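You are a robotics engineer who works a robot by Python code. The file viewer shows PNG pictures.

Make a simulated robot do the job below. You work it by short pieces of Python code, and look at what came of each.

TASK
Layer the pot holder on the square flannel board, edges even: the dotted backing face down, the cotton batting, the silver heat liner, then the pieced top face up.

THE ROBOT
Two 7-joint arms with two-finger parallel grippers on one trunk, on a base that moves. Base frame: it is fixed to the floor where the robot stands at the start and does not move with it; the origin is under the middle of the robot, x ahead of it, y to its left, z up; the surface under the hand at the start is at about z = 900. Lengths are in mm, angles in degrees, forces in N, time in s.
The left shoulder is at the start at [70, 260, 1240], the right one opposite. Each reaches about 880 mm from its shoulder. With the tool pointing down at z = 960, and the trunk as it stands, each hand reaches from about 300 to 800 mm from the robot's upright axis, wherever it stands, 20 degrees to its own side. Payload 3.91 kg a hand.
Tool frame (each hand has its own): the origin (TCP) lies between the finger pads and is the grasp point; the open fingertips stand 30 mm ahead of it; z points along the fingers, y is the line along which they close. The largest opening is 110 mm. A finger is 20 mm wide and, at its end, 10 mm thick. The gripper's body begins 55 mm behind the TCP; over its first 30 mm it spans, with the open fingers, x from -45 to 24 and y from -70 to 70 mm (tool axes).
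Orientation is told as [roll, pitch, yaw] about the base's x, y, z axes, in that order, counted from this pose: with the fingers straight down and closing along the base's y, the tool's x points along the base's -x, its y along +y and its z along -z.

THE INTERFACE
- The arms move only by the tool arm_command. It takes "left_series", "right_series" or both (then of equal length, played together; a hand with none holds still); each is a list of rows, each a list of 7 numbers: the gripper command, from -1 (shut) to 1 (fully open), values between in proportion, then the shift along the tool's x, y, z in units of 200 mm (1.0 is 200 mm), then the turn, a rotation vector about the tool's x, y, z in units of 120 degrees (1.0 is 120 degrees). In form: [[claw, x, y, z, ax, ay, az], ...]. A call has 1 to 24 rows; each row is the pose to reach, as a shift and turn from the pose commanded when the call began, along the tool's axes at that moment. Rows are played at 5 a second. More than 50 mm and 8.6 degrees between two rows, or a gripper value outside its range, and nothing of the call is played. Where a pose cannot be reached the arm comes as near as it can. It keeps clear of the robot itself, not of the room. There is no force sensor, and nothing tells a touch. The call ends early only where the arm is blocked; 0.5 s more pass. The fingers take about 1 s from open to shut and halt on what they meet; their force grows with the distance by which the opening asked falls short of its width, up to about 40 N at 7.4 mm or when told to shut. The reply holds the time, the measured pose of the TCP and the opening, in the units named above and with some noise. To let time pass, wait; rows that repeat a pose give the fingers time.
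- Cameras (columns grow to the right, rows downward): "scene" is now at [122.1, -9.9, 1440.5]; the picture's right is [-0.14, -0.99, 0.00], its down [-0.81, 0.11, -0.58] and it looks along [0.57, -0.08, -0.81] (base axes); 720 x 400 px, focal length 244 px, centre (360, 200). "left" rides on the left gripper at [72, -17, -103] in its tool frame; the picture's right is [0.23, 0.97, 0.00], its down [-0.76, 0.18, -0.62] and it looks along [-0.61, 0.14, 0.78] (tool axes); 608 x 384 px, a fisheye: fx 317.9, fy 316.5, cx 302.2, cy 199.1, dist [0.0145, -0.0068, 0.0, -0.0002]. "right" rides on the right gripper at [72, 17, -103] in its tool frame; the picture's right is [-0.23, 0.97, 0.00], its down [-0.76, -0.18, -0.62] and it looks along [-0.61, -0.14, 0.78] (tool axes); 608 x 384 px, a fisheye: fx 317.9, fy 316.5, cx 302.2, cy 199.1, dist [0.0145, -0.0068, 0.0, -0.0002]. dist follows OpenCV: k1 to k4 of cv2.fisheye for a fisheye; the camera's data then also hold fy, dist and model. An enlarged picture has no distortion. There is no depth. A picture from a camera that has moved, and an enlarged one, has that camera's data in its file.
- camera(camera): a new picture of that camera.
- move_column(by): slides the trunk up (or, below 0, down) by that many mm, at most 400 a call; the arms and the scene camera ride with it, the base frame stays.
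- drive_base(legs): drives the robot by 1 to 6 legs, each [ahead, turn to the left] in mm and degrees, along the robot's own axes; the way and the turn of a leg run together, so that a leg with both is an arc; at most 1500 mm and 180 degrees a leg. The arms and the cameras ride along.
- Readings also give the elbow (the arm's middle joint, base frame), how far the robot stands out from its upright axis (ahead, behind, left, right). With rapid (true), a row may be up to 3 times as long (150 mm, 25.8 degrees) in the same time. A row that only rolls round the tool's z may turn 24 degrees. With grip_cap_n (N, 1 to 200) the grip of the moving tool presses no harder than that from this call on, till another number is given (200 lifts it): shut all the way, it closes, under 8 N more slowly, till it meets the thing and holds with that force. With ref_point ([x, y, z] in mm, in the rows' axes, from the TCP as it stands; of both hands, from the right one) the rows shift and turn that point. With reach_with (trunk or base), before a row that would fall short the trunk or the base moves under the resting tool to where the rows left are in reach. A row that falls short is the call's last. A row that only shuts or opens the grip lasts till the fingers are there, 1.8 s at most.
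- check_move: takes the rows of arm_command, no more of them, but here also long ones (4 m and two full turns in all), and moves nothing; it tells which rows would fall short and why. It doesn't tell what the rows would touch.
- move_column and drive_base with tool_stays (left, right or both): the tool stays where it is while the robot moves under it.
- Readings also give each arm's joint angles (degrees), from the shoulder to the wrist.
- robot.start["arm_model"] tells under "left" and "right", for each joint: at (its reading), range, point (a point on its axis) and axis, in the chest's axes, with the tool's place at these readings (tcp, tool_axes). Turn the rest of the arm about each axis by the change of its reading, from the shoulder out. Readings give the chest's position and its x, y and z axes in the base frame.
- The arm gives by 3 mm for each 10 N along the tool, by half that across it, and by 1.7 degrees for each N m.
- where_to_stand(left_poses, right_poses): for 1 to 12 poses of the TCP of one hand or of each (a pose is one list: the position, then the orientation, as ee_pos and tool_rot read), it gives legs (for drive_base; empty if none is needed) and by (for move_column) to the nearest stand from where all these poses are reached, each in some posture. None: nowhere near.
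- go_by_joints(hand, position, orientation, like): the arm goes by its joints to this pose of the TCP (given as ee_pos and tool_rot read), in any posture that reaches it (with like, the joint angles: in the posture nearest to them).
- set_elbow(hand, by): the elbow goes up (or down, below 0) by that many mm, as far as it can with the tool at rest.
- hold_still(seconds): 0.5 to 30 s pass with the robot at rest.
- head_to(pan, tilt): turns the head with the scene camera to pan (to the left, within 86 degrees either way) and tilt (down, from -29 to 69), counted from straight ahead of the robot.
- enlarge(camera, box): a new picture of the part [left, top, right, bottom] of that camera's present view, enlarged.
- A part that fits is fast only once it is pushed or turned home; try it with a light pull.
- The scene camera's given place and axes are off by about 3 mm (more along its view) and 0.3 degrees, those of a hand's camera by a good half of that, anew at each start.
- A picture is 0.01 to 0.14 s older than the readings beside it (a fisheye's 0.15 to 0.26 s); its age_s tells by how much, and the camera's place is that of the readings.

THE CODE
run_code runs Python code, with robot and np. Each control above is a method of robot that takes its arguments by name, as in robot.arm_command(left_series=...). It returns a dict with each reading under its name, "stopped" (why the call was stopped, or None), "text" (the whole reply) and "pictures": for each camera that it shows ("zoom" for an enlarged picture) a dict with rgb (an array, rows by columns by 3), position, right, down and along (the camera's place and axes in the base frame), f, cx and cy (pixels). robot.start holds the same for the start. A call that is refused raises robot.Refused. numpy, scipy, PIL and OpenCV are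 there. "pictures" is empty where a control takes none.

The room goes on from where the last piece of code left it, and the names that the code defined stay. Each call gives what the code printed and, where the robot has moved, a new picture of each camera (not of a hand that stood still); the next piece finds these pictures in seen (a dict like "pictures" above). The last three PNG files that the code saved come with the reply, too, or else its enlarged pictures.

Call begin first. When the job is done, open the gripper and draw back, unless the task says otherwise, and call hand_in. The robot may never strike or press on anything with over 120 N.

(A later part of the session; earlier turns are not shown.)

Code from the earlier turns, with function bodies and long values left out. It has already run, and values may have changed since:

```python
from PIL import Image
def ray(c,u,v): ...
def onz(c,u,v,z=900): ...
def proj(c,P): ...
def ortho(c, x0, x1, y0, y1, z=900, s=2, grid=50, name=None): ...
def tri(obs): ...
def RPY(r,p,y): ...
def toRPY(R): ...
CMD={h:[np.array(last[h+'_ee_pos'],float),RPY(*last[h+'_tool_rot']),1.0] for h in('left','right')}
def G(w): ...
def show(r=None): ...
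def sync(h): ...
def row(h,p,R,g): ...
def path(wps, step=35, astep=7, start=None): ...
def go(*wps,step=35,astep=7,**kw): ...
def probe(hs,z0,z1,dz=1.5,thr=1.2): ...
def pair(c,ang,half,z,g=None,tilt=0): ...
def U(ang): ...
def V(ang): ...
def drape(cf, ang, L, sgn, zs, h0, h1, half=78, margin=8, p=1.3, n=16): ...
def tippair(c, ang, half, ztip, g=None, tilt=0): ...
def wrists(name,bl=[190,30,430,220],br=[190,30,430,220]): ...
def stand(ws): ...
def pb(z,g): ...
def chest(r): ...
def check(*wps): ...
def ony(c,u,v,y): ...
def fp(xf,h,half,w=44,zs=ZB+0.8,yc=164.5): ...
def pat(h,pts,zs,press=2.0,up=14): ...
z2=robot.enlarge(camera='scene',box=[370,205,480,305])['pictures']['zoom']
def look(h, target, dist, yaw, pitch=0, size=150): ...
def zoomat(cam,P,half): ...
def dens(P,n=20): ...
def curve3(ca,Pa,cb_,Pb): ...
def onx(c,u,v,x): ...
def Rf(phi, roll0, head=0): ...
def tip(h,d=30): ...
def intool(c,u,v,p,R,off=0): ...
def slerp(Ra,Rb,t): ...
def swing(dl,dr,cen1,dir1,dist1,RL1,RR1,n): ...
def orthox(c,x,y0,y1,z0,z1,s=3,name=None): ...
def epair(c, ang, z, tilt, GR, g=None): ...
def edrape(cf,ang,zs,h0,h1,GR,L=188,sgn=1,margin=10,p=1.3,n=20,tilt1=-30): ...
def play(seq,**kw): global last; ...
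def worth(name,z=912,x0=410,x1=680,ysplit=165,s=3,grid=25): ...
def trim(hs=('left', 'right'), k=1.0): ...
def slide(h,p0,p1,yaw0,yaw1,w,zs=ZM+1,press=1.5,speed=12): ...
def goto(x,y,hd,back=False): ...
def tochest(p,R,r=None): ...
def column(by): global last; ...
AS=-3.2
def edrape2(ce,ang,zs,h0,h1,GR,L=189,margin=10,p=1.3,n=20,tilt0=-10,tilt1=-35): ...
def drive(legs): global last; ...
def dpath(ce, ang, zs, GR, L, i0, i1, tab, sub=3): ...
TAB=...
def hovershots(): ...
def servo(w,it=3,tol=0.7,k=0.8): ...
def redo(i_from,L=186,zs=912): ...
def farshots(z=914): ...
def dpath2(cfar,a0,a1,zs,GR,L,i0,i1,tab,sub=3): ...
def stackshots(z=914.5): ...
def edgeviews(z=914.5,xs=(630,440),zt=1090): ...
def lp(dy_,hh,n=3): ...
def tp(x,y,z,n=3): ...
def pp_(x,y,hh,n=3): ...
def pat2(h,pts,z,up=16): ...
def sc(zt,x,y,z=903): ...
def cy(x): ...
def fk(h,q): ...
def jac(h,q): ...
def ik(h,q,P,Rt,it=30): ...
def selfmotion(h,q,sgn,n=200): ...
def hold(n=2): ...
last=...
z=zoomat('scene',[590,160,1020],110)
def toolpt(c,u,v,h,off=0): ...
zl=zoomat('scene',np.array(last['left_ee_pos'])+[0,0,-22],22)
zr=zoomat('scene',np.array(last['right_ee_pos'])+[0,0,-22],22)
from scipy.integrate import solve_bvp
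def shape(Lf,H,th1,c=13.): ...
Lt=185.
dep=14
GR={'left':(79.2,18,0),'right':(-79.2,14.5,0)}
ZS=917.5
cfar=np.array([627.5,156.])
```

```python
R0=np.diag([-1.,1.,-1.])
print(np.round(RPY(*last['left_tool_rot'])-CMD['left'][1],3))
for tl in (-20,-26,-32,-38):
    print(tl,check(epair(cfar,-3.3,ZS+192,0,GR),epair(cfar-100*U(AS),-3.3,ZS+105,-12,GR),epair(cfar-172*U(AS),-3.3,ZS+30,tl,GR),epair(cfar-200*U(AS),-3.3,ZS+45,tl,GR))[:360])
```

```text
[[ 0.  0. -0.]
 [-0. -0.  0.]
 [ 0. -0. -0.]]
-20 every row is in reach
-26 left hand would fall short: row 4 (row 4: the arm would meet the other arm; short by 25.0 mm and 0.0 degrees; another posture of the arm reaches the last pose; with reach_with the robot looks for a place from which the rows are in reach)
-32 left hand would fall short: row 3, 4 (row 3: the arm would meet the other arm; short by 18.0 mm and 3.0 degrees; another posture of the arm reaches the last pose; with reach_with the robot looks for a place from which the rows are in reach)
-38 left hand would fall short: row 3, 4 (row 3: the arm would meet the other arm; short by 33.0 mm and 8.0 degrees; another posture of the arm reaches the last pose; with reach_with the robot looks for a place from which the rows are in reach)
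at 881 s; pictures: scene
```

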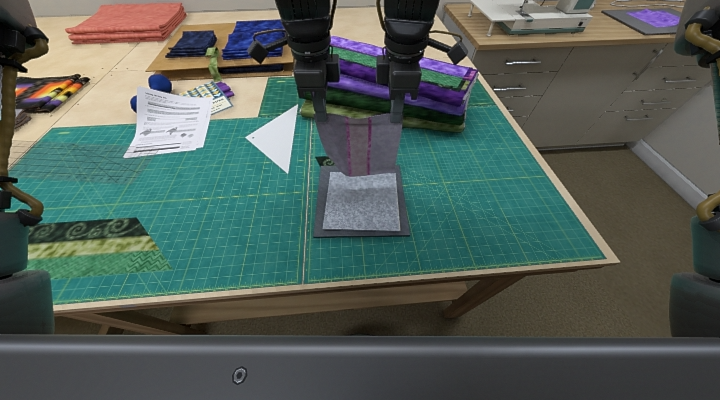

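```python
drive([[-60,0]]); trim(); 
for tl in (-26,-32,-38):
    print(tl,check(epair(cfar,-3.3,ZS+192,0,GR),epair(cfar-100*U(AS),-3.3,ZS+105,-12,GR),epair(cfar-172*U(AS),-3.3,ZS+30,tl,GR),epair(cfar-200*U(AS),-3.3,ZS+45,tl,GR))[:200])
GR={'left':(78.6,18,0),'right':(-78.6,14.5,0)}
go(epair(cfar,-3.3,ZS+215,0,GR),step=15)
servo(epair(cfar,-3.3,ZS+196,0,GR)); show()
a,b,z=hovershots()
z2=zoomat('scene',[625,160,1020],100); Image.fromarray(z2['rgb']).save('o3.png')
```

```text
None [-37.2, 187.6, -2.0] [-33.5, 188.7, 1239.8]
trim left [-2.2  1.   0.2]
trim right [-3.3  1.4  1.9]
-26 left hand would fall short: row 1 (row 1: the arm would meet the other arm; short by 11.0 mm and 0.0 degrees; another posture of the arm reaches the last pose; with reach_with the robot looks for a pl
-32 left hand would fall short: row 1, 4 (row 1: the arm would meet the other arm; short by 11.0 mm and 0.0 degrees; another posture of the arm reaches the last pose; with reach_with the robot looks for a
-38 left hand would fall short: row 1, 3, 4 (row 1: the arm would meet the other arm; short by 11.0 mm and 0.0 degrees; another posture of the arm reaches the last pose; with reach_with the robot looks fo
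SHORT ['left'] ['left hand out of reach, approached as far as the arm can: row 8 (row 8: the arm would meet the other arm; short by 14.0 mm and 0.0 degrees)']
left pos [618.0, 234.8, 1150.9] rot [0.7, -0.4, -93.3] w 1.7 | cmd [ 632.   234.5 1150.5] [  0.    0.  -93.3] | q [121.8, -10.5, -142.6, 51.8, -58.5, 59.0, 63.7]
right pos [624.6, 76.4, 1146.4] rot [-0.3, -0.1, 86.7] w 1.3 | cmd [ 623.    77.5 1147. ] [ 0.   0.  86.7] | q [118.1, -11.6, -143.5, 43.0, -66.9, 60.8, 55.2]
t 887.1 stopped None
Traceback (most recent call last):
  File "code160", line 5, in <module>
    go(epair(cfar,-3.3,ZS+215,0,GR),step=15)
    ~~^^^^^^^^^^^^^^^^^^^^^^^^^^^^^^^^^^^^^^
  File "code4", line 52, in go
    def go(*wps,step=35,astep=7,**kw): return play(path(wps,step,astep),**kw)
                                              ~~~~^^^^^^^^^^^^^^^^^^^^^^^^^^^
  File "code55", line 11, in play
    raise RuntimeError('short')
RuntimeError: short
at 887 s; pictures: scene, right, left
```

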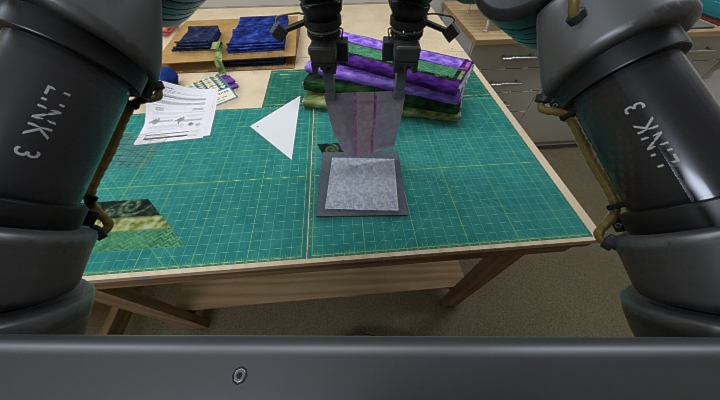

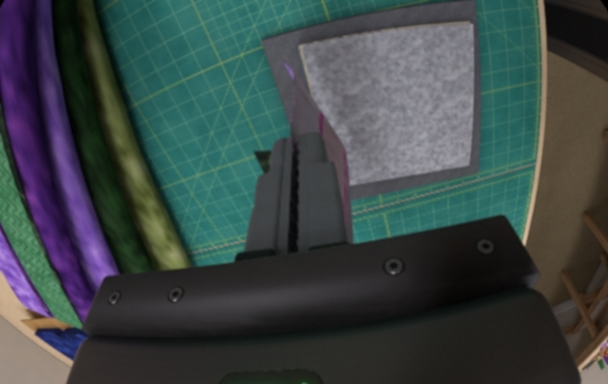

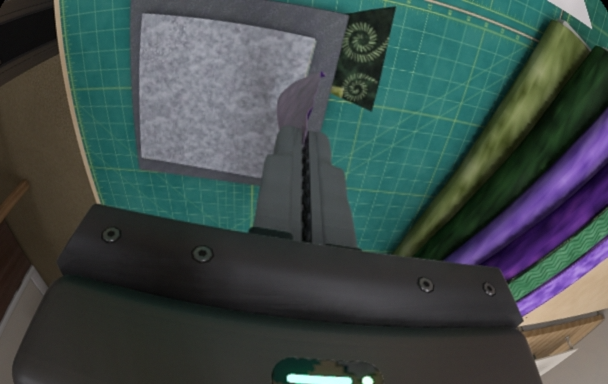

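```python
for h in CMD: sync(h)
go(epair(cfar-60*U(AS),-3.3,ZS+215,-2,GR),step=15); hold(2)
drive([[30,0]]); trim(); show()
for tl in (-24,-28,-32):
    print(tl,check(epair(cfar+5*U(AS),-3.3,ZS+196,-2,GR),epair(cfar-100*U(AS),-3.3,ZS+105,-12,GR),epair(cfar-176*U(AS),-3.3,ZS+30,tl,GR),epair(cfar-195*U(AS),-3.3,ZS+40,tl+4,GR))[:200])
```

```text
None [-2.4, 186.0, -2.0] [-5.8, 188.2, 1240.6]
trim left [-0.8 -0.5  0.5]
trim right [-0.8  2.2  0.8]
left pos [600.8, 237.7, 1153.3] rot [1.9, 0.4, -93.3] w 1.7 | cmd [ 600.8  237.7 1153.1] [  1.8   0.4 -93.3] | q [124.9, -2.0, -127.2, 70.0, -65.7, 43.5, 69.3]
right pos [590.7, 82.3, 1149.5] rot [-1.9, 0.2, 86.8] w 1.3 | cmd [ 590.9   81.2 1149. ] [-1.8  0.2 86.8] | q [122.2, 1.3, -120.4, 70.8, -72.7, 38.0, 68.1]
t 893.9 stopped None
-24 every row is in reach
-28 every row is in reach
-32 left hand would fall short: row 3, 4 (row 3: the arm would meet the other arm; short by 7.0 mm and 1.0 degrees; another posture of the arm reaches the last pose; with reach_with the robot looks for a
at 894 s; pictures: scene, right, left
```

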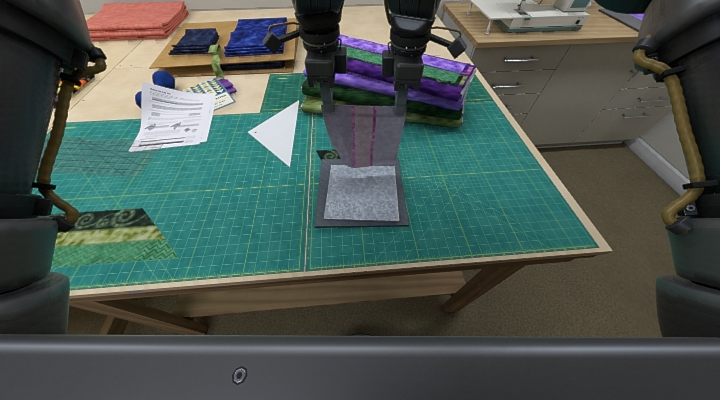

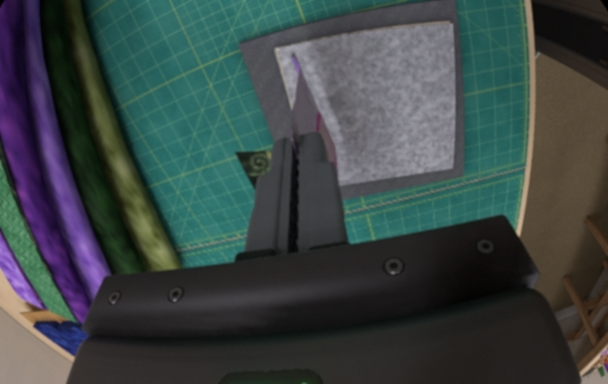

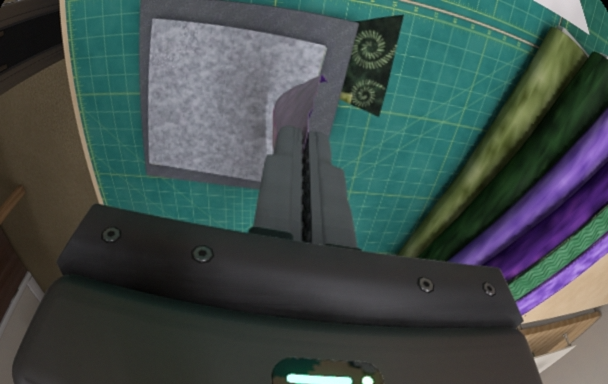

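```python
GR={'left':(78.9,18,0),'right':(-78.9,14.5,0)}
go(epair(cfar-4*U(AS),-3.3,ZS+205,-2,GR),step=10)
servo(epair(cfar-2*U(AS),-3.3,ZS+196,-2,GR)); hold(4); show()
a,b,z=hovershots()
z2=zoomat('scene',[625,160,1020],100); Image.fromarray(z2['rgb']).save('o3.png')
```

```text
servo err {'left': array([-0. , -1.7, -1. ]), 'right': array([-1.3,  0.4,  0.6])}
left pos [629.4, 233.1, 1130.5] rot [2.2, -0.2, -93.2] w 1.7 | cmd [ 629.4  234.9 1131.5] [  2.    0.  -93.3] | q [120.9, -5.0, -130.8, 61.6, -64.2, 45.1, 65.7]
right pos [619.4, 77.7, 1128.5] rot [-1.9, 0.2, 86.8] w 1.3 | cmd [ 620.5   77.4 1128. ] [-2.   0.  86.7] | q [118.8, -2.2, -125.1, 61.3, -71.6, 40.5, 62.7]
t 899.9 stopped None
at 900 s; pictures: scene, right, left, o1.png, o2.png, o3.png
```

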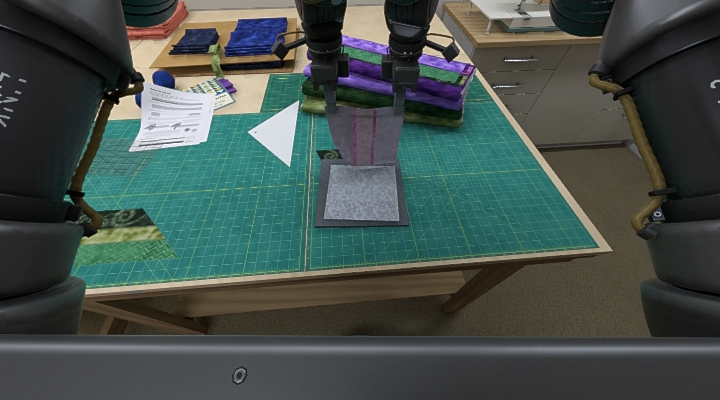

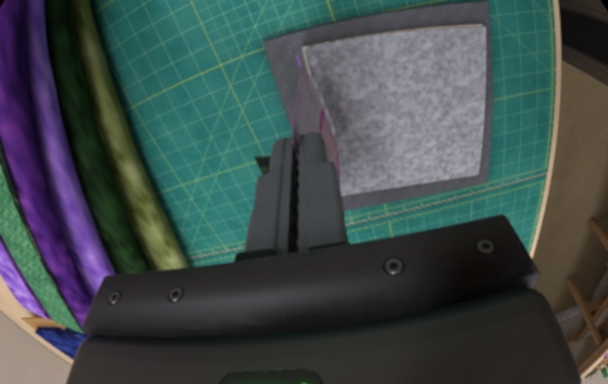

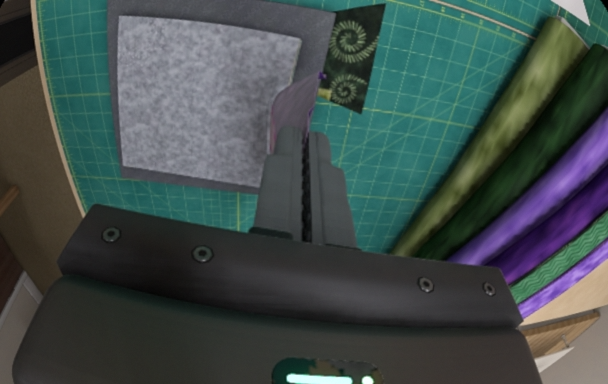

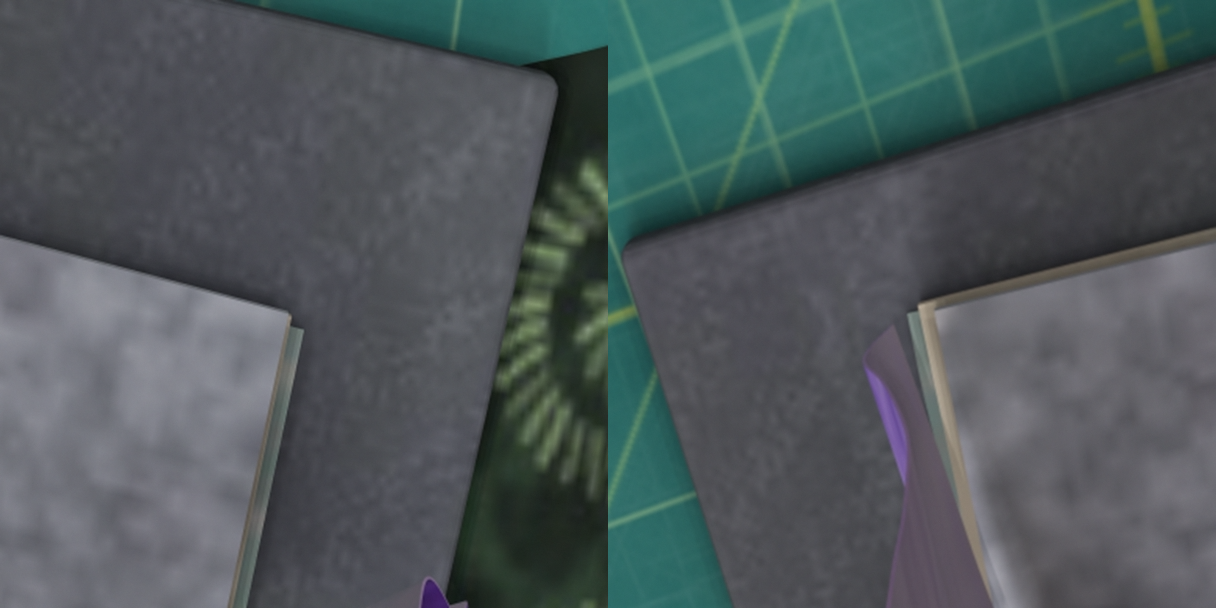

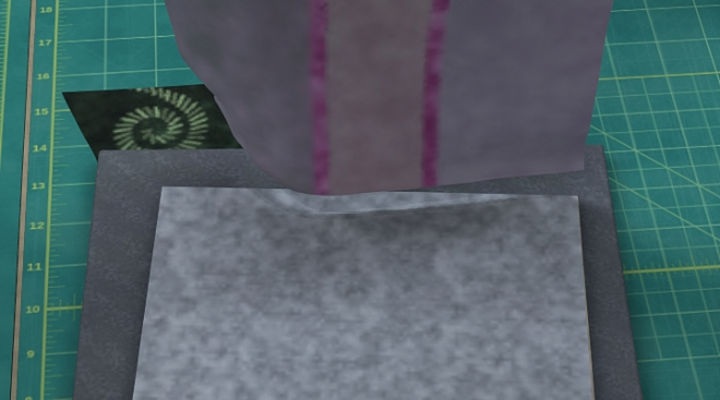

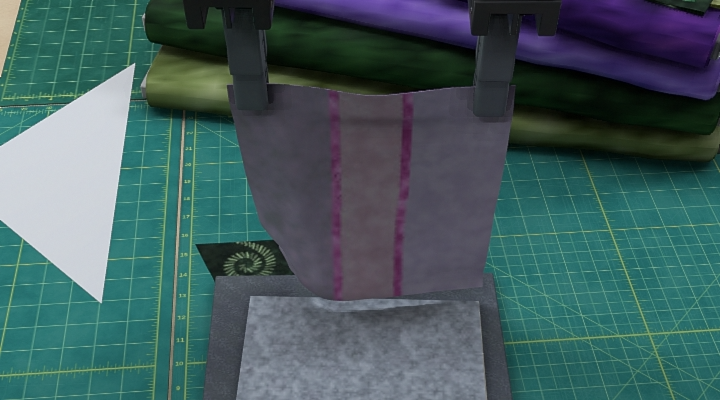

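```python
a=robot.enlarge(camera='left',box=[255,40,355,140])['pictures']['zoom']
Image.fromarray(a['rgb']).save('o1.png')
print(tri([(b,893-608,323),(z,585,167)]))
Image.fromarray(ortho(a,580,700,130,270,z=930,s=5,grid=20)).save('o2.png')
```

```text
(array([624.7,  61.1, 930.7]), [1.794422820164536, 1.7944228201644778])
at 900 s; pictures: o1.png, o2.png
```

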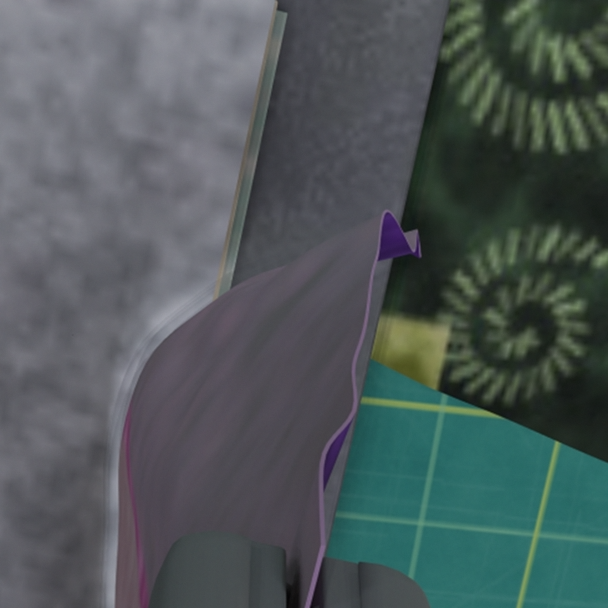

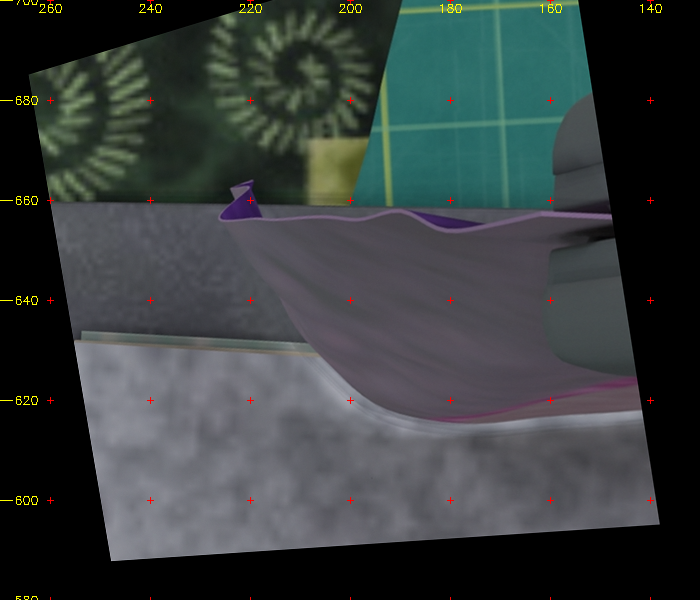

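```python
T3=[(0,188,-2),(0.5,184,-2),(9,182,-2),(20,177.5,-2),(34,169,-3),(56,152,-5),(83,129.5,-8),(114,101,-12),(141,73,-17),(158,52,-22),(168,37,-26),(173,28,-28)]
c0=cfar+7*U(AS)
servo(epair(c0,-3.3,ZS+193,-2,GR)); hold(4)
for w in dpath2(c0,-3.3,-3.3,ZS,GR,184.5,0,4,T3,sub=3): w['n']=1
ws=dpath2(c0,-3.3,-3.3,ZS,GR,184.5,0,4,T3,sub=3)
go({**epair(c0,-3.3,ZS+186.5,-2,GR),'n':2},*ws,{'n':3}); show()
a=zoomat('left',[630,225,915],50); b=zoomat('right',[622,85,915],50)
Image.fromarray(np.hstack([a['rgb'],b['rgb']])).save('o1.png')
z2=zoomat('scene',[615,160,990],90); Image.fromarray(z2['rgb']).save('o3.png')
```

```text
servo err {'left': array([-0.2, -0. , -1.3]), 'right': array([-0.4,  0. ,  2.4])}
left pos [604.8, 236.3, 1102.2] rot [2.8, -0.3, -93.1] w 1.7 | cmd [ 604.4  236.4 1103.1] [  3.    0.  -93.3] | q [119.3, 0.0, -124.8, 72.9, -63.7, 35.3, 72.2]
right pos [594.9, 78.3, 1101.1] rot [-3.1, 0.1, 86.7] w 1.3 | cmd [ 595.5   78.8 1099.6] [-3.   0.  86.7] | q [117.1, 3.3, -118.8, 74.0, -70.4, 30.4, 70.9]
t 907.6 stopped None
at 908 s; pictures: scene, right, left, o1.png, o3.png
```

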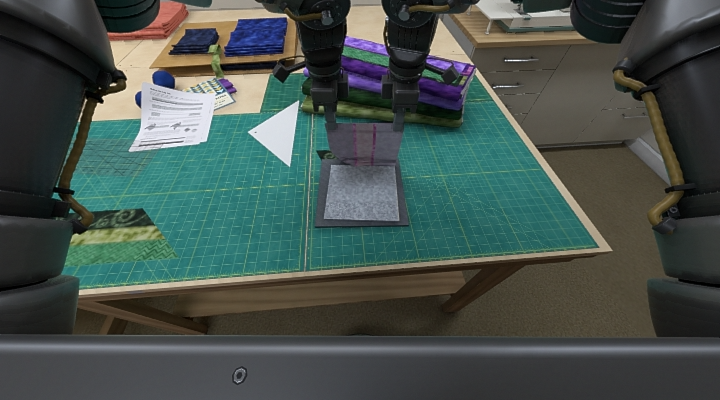

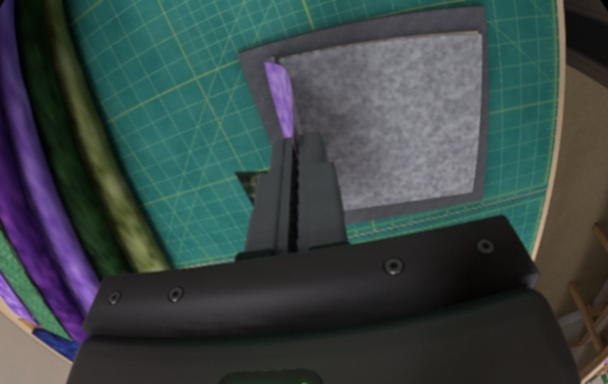

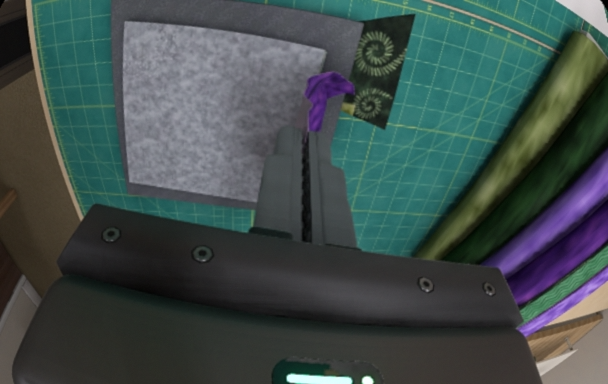

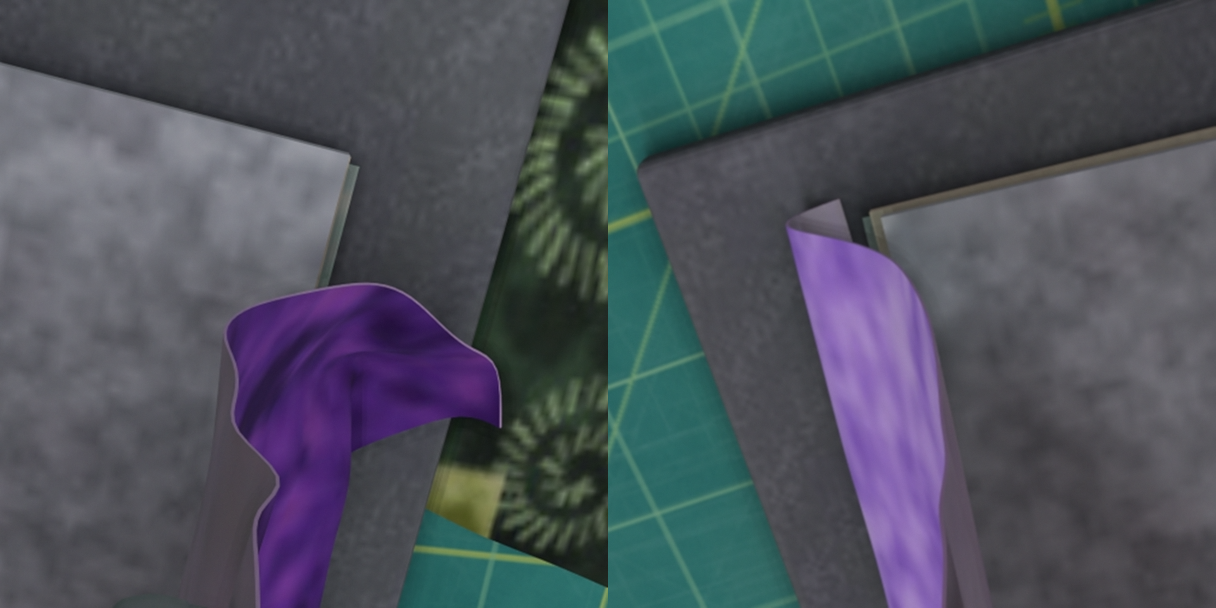

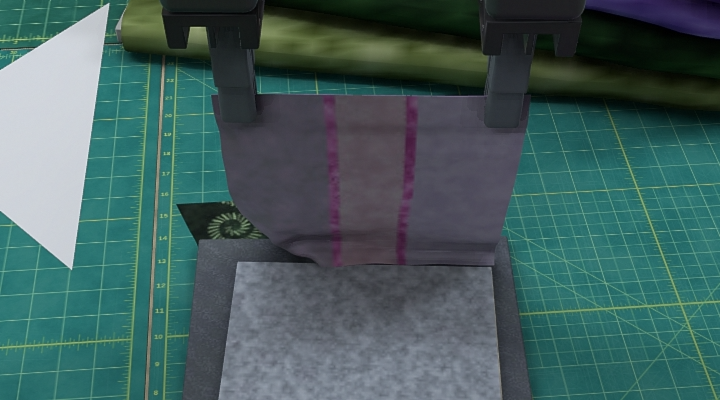

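```python
go({**epair(c0-26*U(AS),-3.3,ZS+185,-2,GR),'n':3},{**epair(c0-14*U(AS),-3.3,ZS+205,-2,GR),'n':4},{'n':4}); show()
a=zoomat('left',[630,225,915],50); b=zoomat('right',[622,85,915],50)
Image.fromarray(np.hstack([a['rgb'],b['rgb']])).save('o1.png')
z2=zoomat('scene',[615,160,1000],100); Image.fromarray(z2['rgb']).save('o3.png')
```

```text
left pos [624.7, 235.6, 1139.4] rot [2.3, 0.1, -93.1] w 1.7 | cmd [ 624.4  235.2 1140.5] [  2.    0.  -93.3] | q [121.6, -4.5, -129.3, 62.2, -66.2, 44.6, 65.0]
right pos [615.4, 77.2, 1137.2] rot [-2.1, -0.1, 86.4] w 1.3 | cmd [ 615.5   77.7 1137. ] [-2.   0.  86.7] | q [119.5, -0.9, -122.8, 62.9, -73.2, 39.1, 63.0]
t 910.2 stopped None
at 911 s; pictures: scene, right, left, o1.png, o3.png
```

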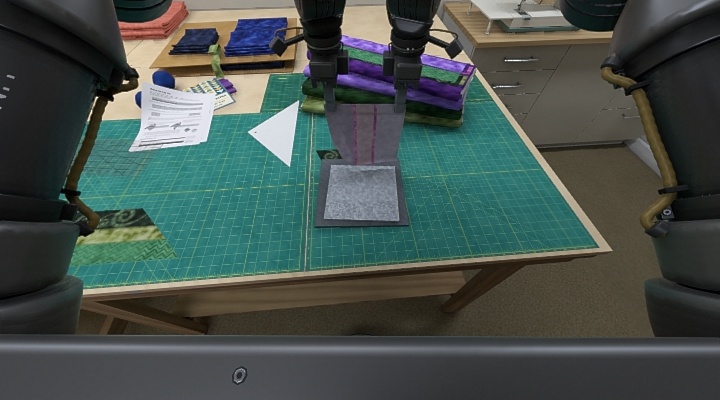

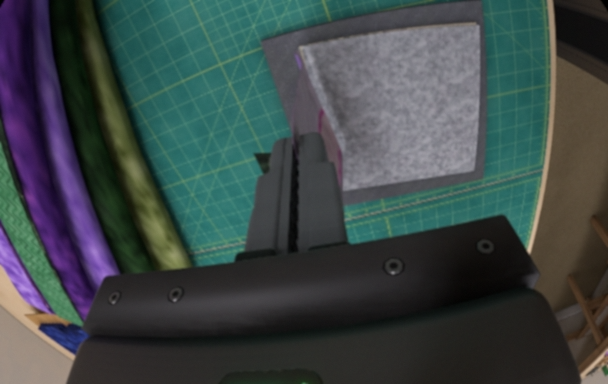

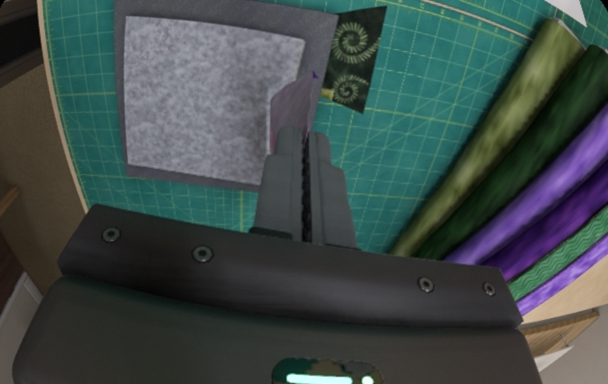

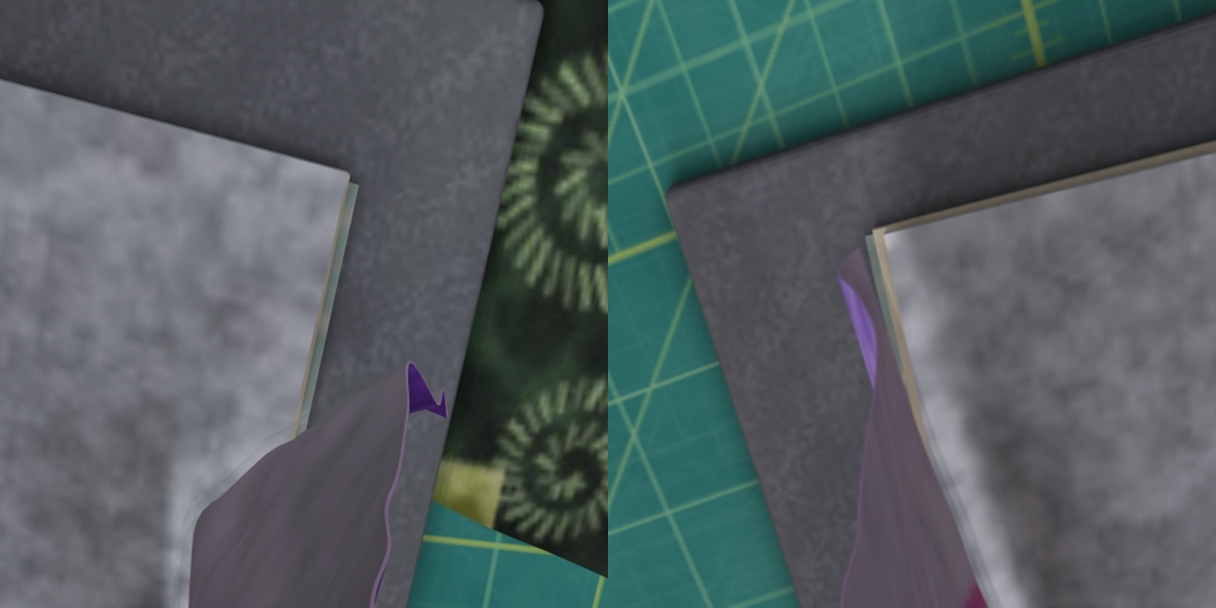

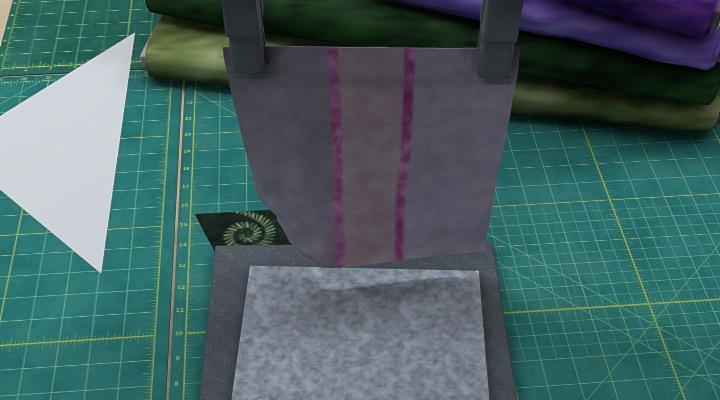

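```python
def tipshape(Lf,N_,H_,th1,c=13.,guess=None):
    B=c**3
    def f(s,y): return np.vstack([y[1],(H_*np.sin(y[0])-(s-N_)*np.cos(y[0]))/B,np.cos(y[0]),np.sin(y[0])])
    def bc(a,b): return np.array([a[1],a[2],a[3],b[0]-th1])
    s=np.linspace(0,Lf,120)
    if guess is None: y=np.zeros((4,120)); y[0]=np.pi/2; y[3]=s
    else: y=guess
    r=solve_bvp(f,bc,s,y,max_nodes=8000); return r.sol(s)
for mu in (0.5,0.8,1.2):
    g_=None; o=[]
    for N_ in (1,2,3,4,5,6,7,8,9,10,11,12,13):
        th_=np.radians(82); g_=tipshape(169,N_,mu*N_,th_,13.,g_)
        if g_[0,0]<-0.05: break
        o.append((round(g_[2,-1]+14*np.cos(th_),1),round(g_[3,-1]+14*np.sin(th_),1),int(np.degrees(g_[0,0]))))
    print(mu,o)
    o=[]
    for ly in (0,10,20,35,50):
        x_,z_,_,_=shape(169-ly,mu*(ly+10),np.radians(80),13.); o.append((round(ly+x_+2.4),round(z_+13.8)))
    print('   lying',o)
print(check(epair(cfar+19*U(AS),-3.3,911.3+196,-8,GR),epair(cfar+19*U(AS),-3.3,911.3+184,-8,GR)))
```

```text
0.5 [(np.float64(4.5), np.float64(182.8), 86), (np.float64(6.8), np.float64(182.7), 83), (np.float64(9.3), np.float64(182.5), 78), (np.float64(12.2), np.float64(182.1), 73), (np.float64(15.4), np.float64(181.5), 67), (np.float64(19.0), np.float64(180.6), 60), (np.float64(22.8), np.float64(179.2), 51), (np.float64(26.8), np.float64(177.4), 42), (np.float64(30.8), np.float64(175.1), 33), (np.float64(34.7), np.float64(172.4), 24), (np.float64(38.2), np.float64(169.5), 15), (np.float64(41.4), np.float64(166.4), 6), (np.float64(44.2), np.float64(163.4), 0)]
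   lying [(41, 164), (61, 151), (79, 138), (102, 118), (121, 99)]
0.8 [(np.float64(5.7), np.float64(182.8), 85), (np.float64(9.4), np.float64(182.5), 79), (np.float64(13.3), np.float64(182.0), 72), (np.float64(17.7), np.float64(181.1), 64), (np.float64(22.2), np.float64(179.8), 56), (np.float64(26.9), np.float64(178.0), 47), (np.float64(31.5), np.float64(175.8), 37), (np.float64(36.0), np.float64(173.2), 28), (np.float64(40.1), np.float64(170.4), 20), (np.float64(43.8), np.float64(167.4), 12), (np.float64(47.3), np.float64(164.5), 5), (np.float64(50.5), np.float64(161.5), 0)]
   lying [(48, 163), (71, 147), (92, 132), (116, 109), (135, 88)]
1.2 [(np.float64(7.4), np.float64(182.7), 82), (np.float64(12.7), np.float64(182.1), 74), (np.float64(18.4), np.float64(181.0), 64), (np.float64(24.3), np.float64(179.4), 54), (np.float64(30.0), np.float64(177.2), 44), (np.float64(35.5), np.float64(174.5), 34), (np.float64(40.6), np.float64(171.6), 25), (np.float64(45.2), np.float64(168.5), 18), (np.float64(49.5), np.float64(165.3), 11), (np.float64(53.4), np.float64(162.3), 5), (np.float64(57.1), np.float64(159.2), 0)]
   lying [(56, 160), (83, 142), (105, 124), (129, 99), (146, 77)]
every row is in reach
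at 911 s; pictures: scene
```

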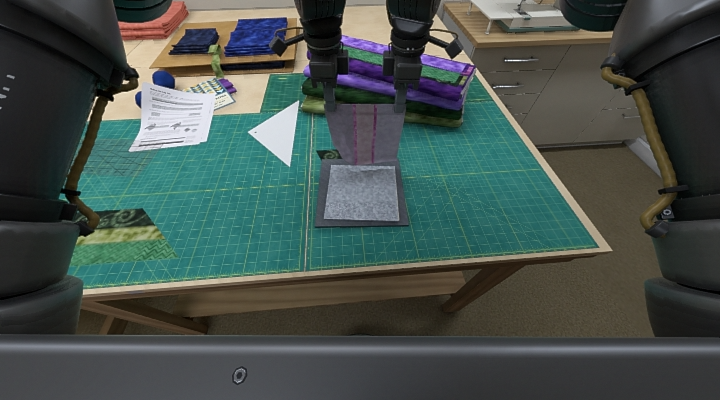

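```python
ZB=911.3; c0=cfar+19*U(AS)
go(epair(c0,-3.3,ZB+205,-8,GR),step=8,astep=2)
servo(epair(c0,-3.3,ZB+188,-8,GR),it=4,tol=0.5,k=0.6); hold(4); show()
a=zoomat('left',[640,215,915],45); b=zoomat('right',[635,85,915],45)
Image.fromarray(np.hstack([a['rgb'],b['rgb']])).save('o1.png')
Image.fromarray(np.hstack([ortho(a,600,700,160,270,z=916,s=5,grid=20),ortho(b,600,700,40,150,z=916,s=5,grid=20)])).save('o2.png')
z=zoomat('scene',[635,160,925],55); Image.fromarray(z['rgb']).save('o3.png')
```

```text
servo err {'left': array([ 1.3,  0.4, -1. ]), 'right': array([-0.4,  0.4, -0.5])}
left pos [649.8, 234.3, 1116.1] rot [8.2, -0.1, -93.4] w 1.7 | cmd [ 648.5  233.9 1117.1] [  8.    0.  -93.3] | q [118.7, -3.4, -128.0, 62.8, -62.8, 35.7, 66.8]
right pos [639.5, 76.8, 1113.1] rot [-8.0, 0.0, 86.7] w 1.3 | cmd [ 639.9   76.3 1113.7] [-8.   0.  86.7] | q [117.3, -0.3, -123.6, 64.4, -67.4, 31.6, 66.3]
t 916.7 stopped None
at 917 s; pictures: scene, right, left, o1.png, o2.png, o3.png
```

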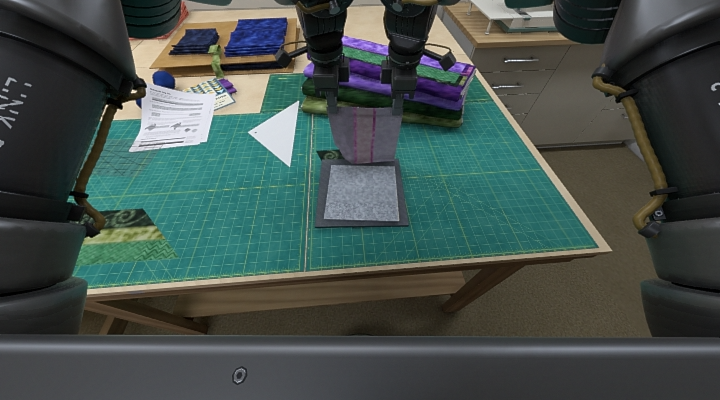

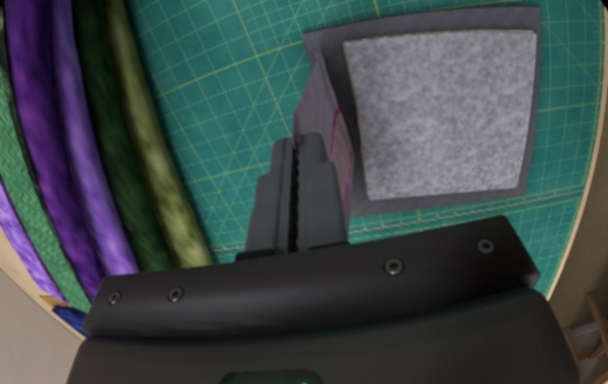

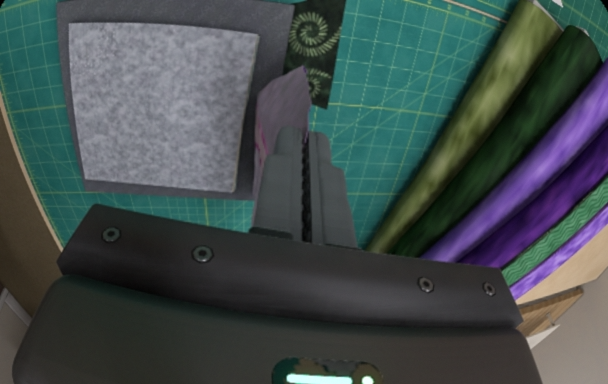

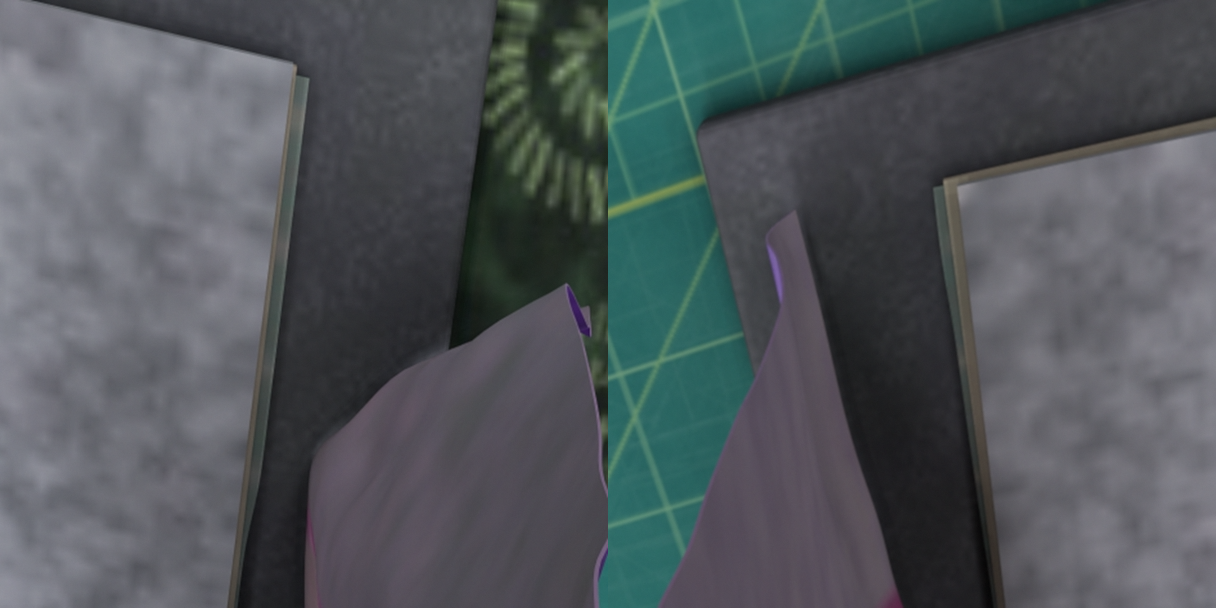

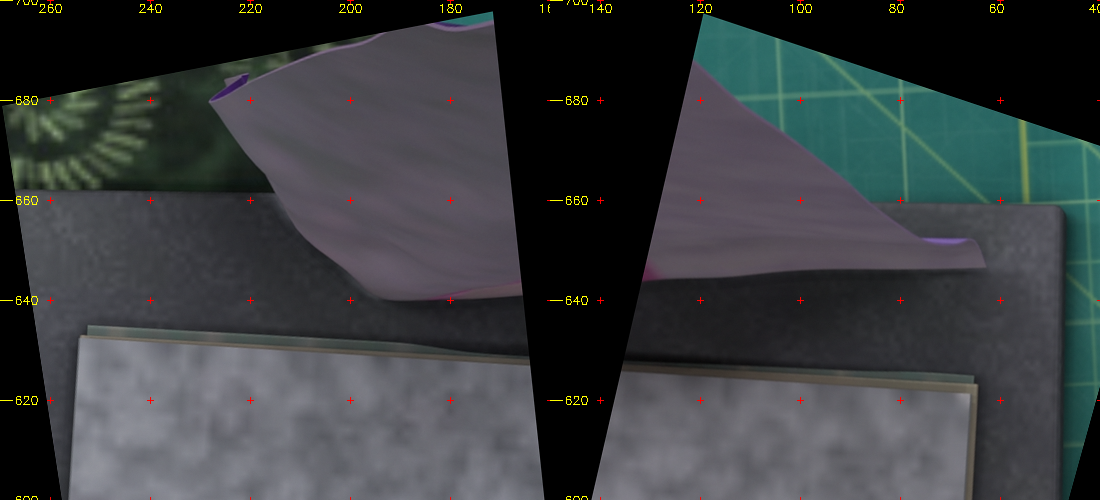

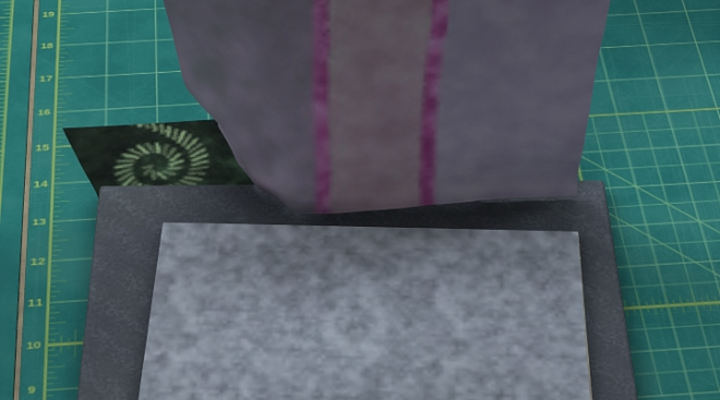

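```python
print(tri([(b,797-608,210),(z,578,194)]),tri([(a,316,452),(z,293,212)]))
print('stack FR',tri([(b,959-608,186),(z,578,232)]),'FL',tri([(a,296,64),(z,162,222)]))
def lay(c,pts,z0,n=2): go(*[{**epair(c-d*U(AS),-3.3,z0+h,t,GR),'n':n} for d,h,t in pts],{'n':3})
lay(c0,[(2,185.5,-8),(10,184,-8),(22,182.5,-7),(34,180,-7)],ZB,n=3); show()
a=zoomat('left',[640,215,915],45); b=zoomat('right',[635,85,915],45)
Image.fromarray(np.hstack([a['rgb'],b['rgb']])).save('o1.png')
z=zoomat('scene',[635,160,935],55); Image.fromarray(z['rgb']).save('o3.png')
```

```text
(array([645. ,  60.7, 916.7]), [2.301023917320254, 2.301023917320215]) (array([641.5, 191.7, 911.1]), [1.215973330821545, 1.2159733308215062])
stack FR (array([619.8,  63.7, 917.7]), [2.1454718470328134, 2.145471847032747]) FL (array([633.5, 252.1, 915. ]), [1.7919245312370868, 1.791924531237015])
left pos [615.2, 233.8, 1107.9] rot [7.0, -0.2, -93.3] w 1.7 | cmd [ 614.9  235.7 1109.2] [  7.    0.  -93.3] | q [119.4, 0.8, -123.0, 73.9, -63.9, 30.3, 72.7]
right pos [606.4, 76.0, 1104.8] rot [-7.0, 0.0, 86.8] w 1.3 | cmd [ 606.2   78.2 1105.7] [-7.   0.  86.7] | q [117.8, 4.0, -119.0, 75.6, -68.4, 26.7, 72.4]
t 919.8 stopped None
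at 920 s; pictures: scene, right, left, o1.png, o3.png
```

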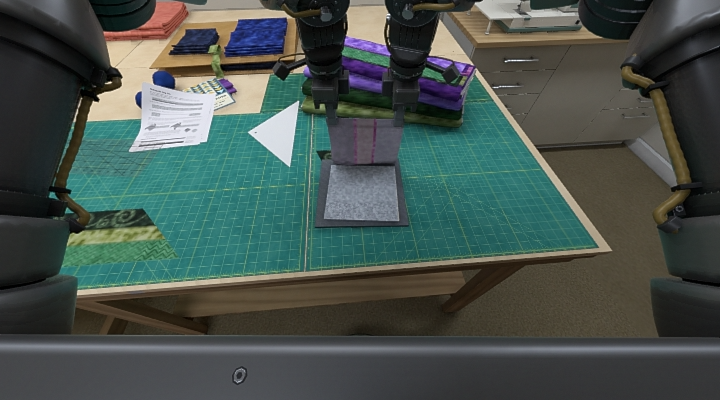

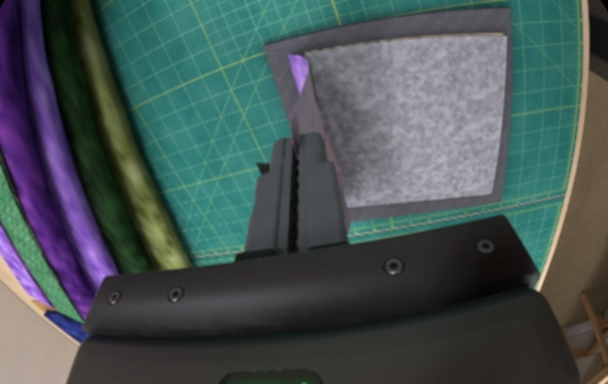

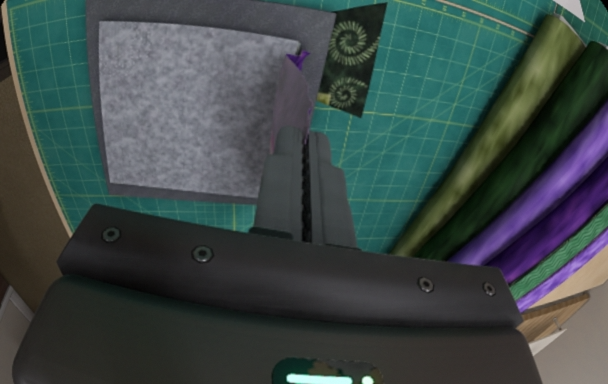

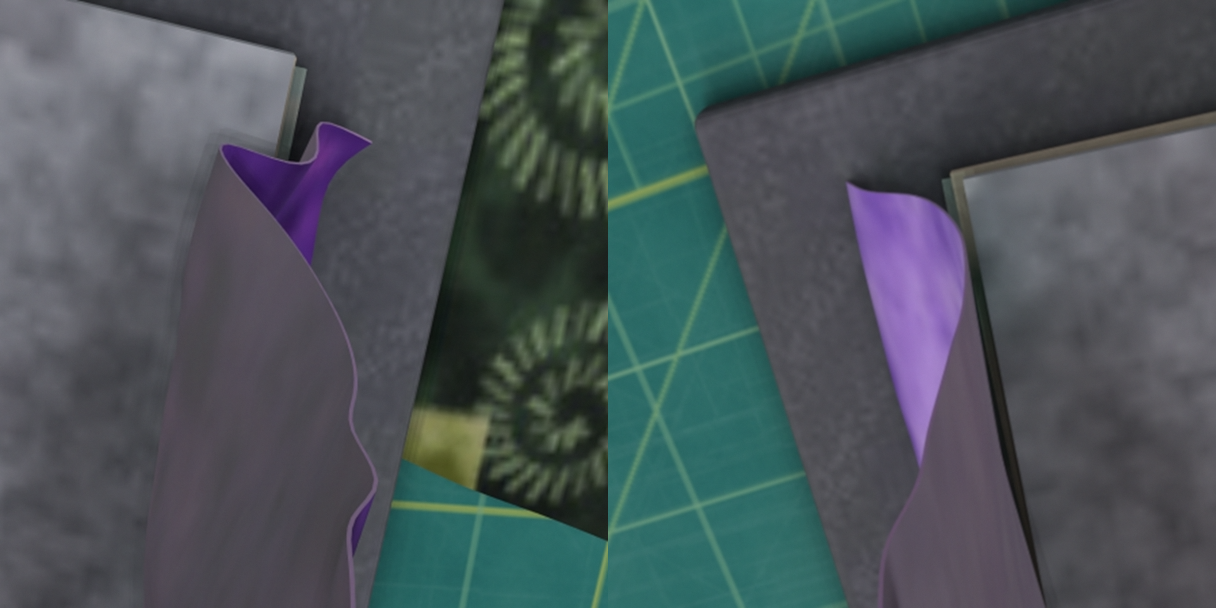

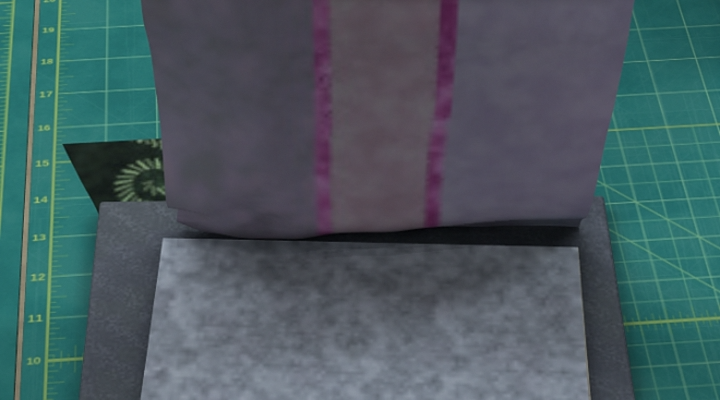

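```python
lay(c0,[(43,177,-7),(53,172,-7),(66,163,-7),(80,152.5,-8),(95,140,-9)],ZB,n=2); show()
a=zoomat('left',[630,230,915],40); b=zoomat('right',[622,80,915],40)
Image.fromarray(np.hstack([a['rgb'],b['rgb']])).save('o1.png')
Image.fromarray(np.hstack([ortho(a,580,670,190,280,z=917,s=6,grid=10),ortho(b,580,670,40,130,z=917,s=6,grid=10)])).save('o2.png')
```

```text
left pos [555.2, 237.4, 1067.4] rot [9.0, 0.0, -93.1] w 1.7 | cmd [ 553.3  239.2 1069.1] [  9.    0.  -93.3] | q [118.3, 6.2, -118.7, 94.6, -61.9, 17.1, 87.0]
right pos [544.8, 81.7, 1065.2] rot [-9.2, -0.1, 86.9] w 1.3 | cmd [ 544.8   81.6 1065.6] [-9.   0.  86.7] | q [115.4, 9.3, -113.8, 96.1, -67.6, 13.7, 87.2]
t 922.9 stopped None
at 923 s; pictures: scene, right, left, o1.png, o2.png
```

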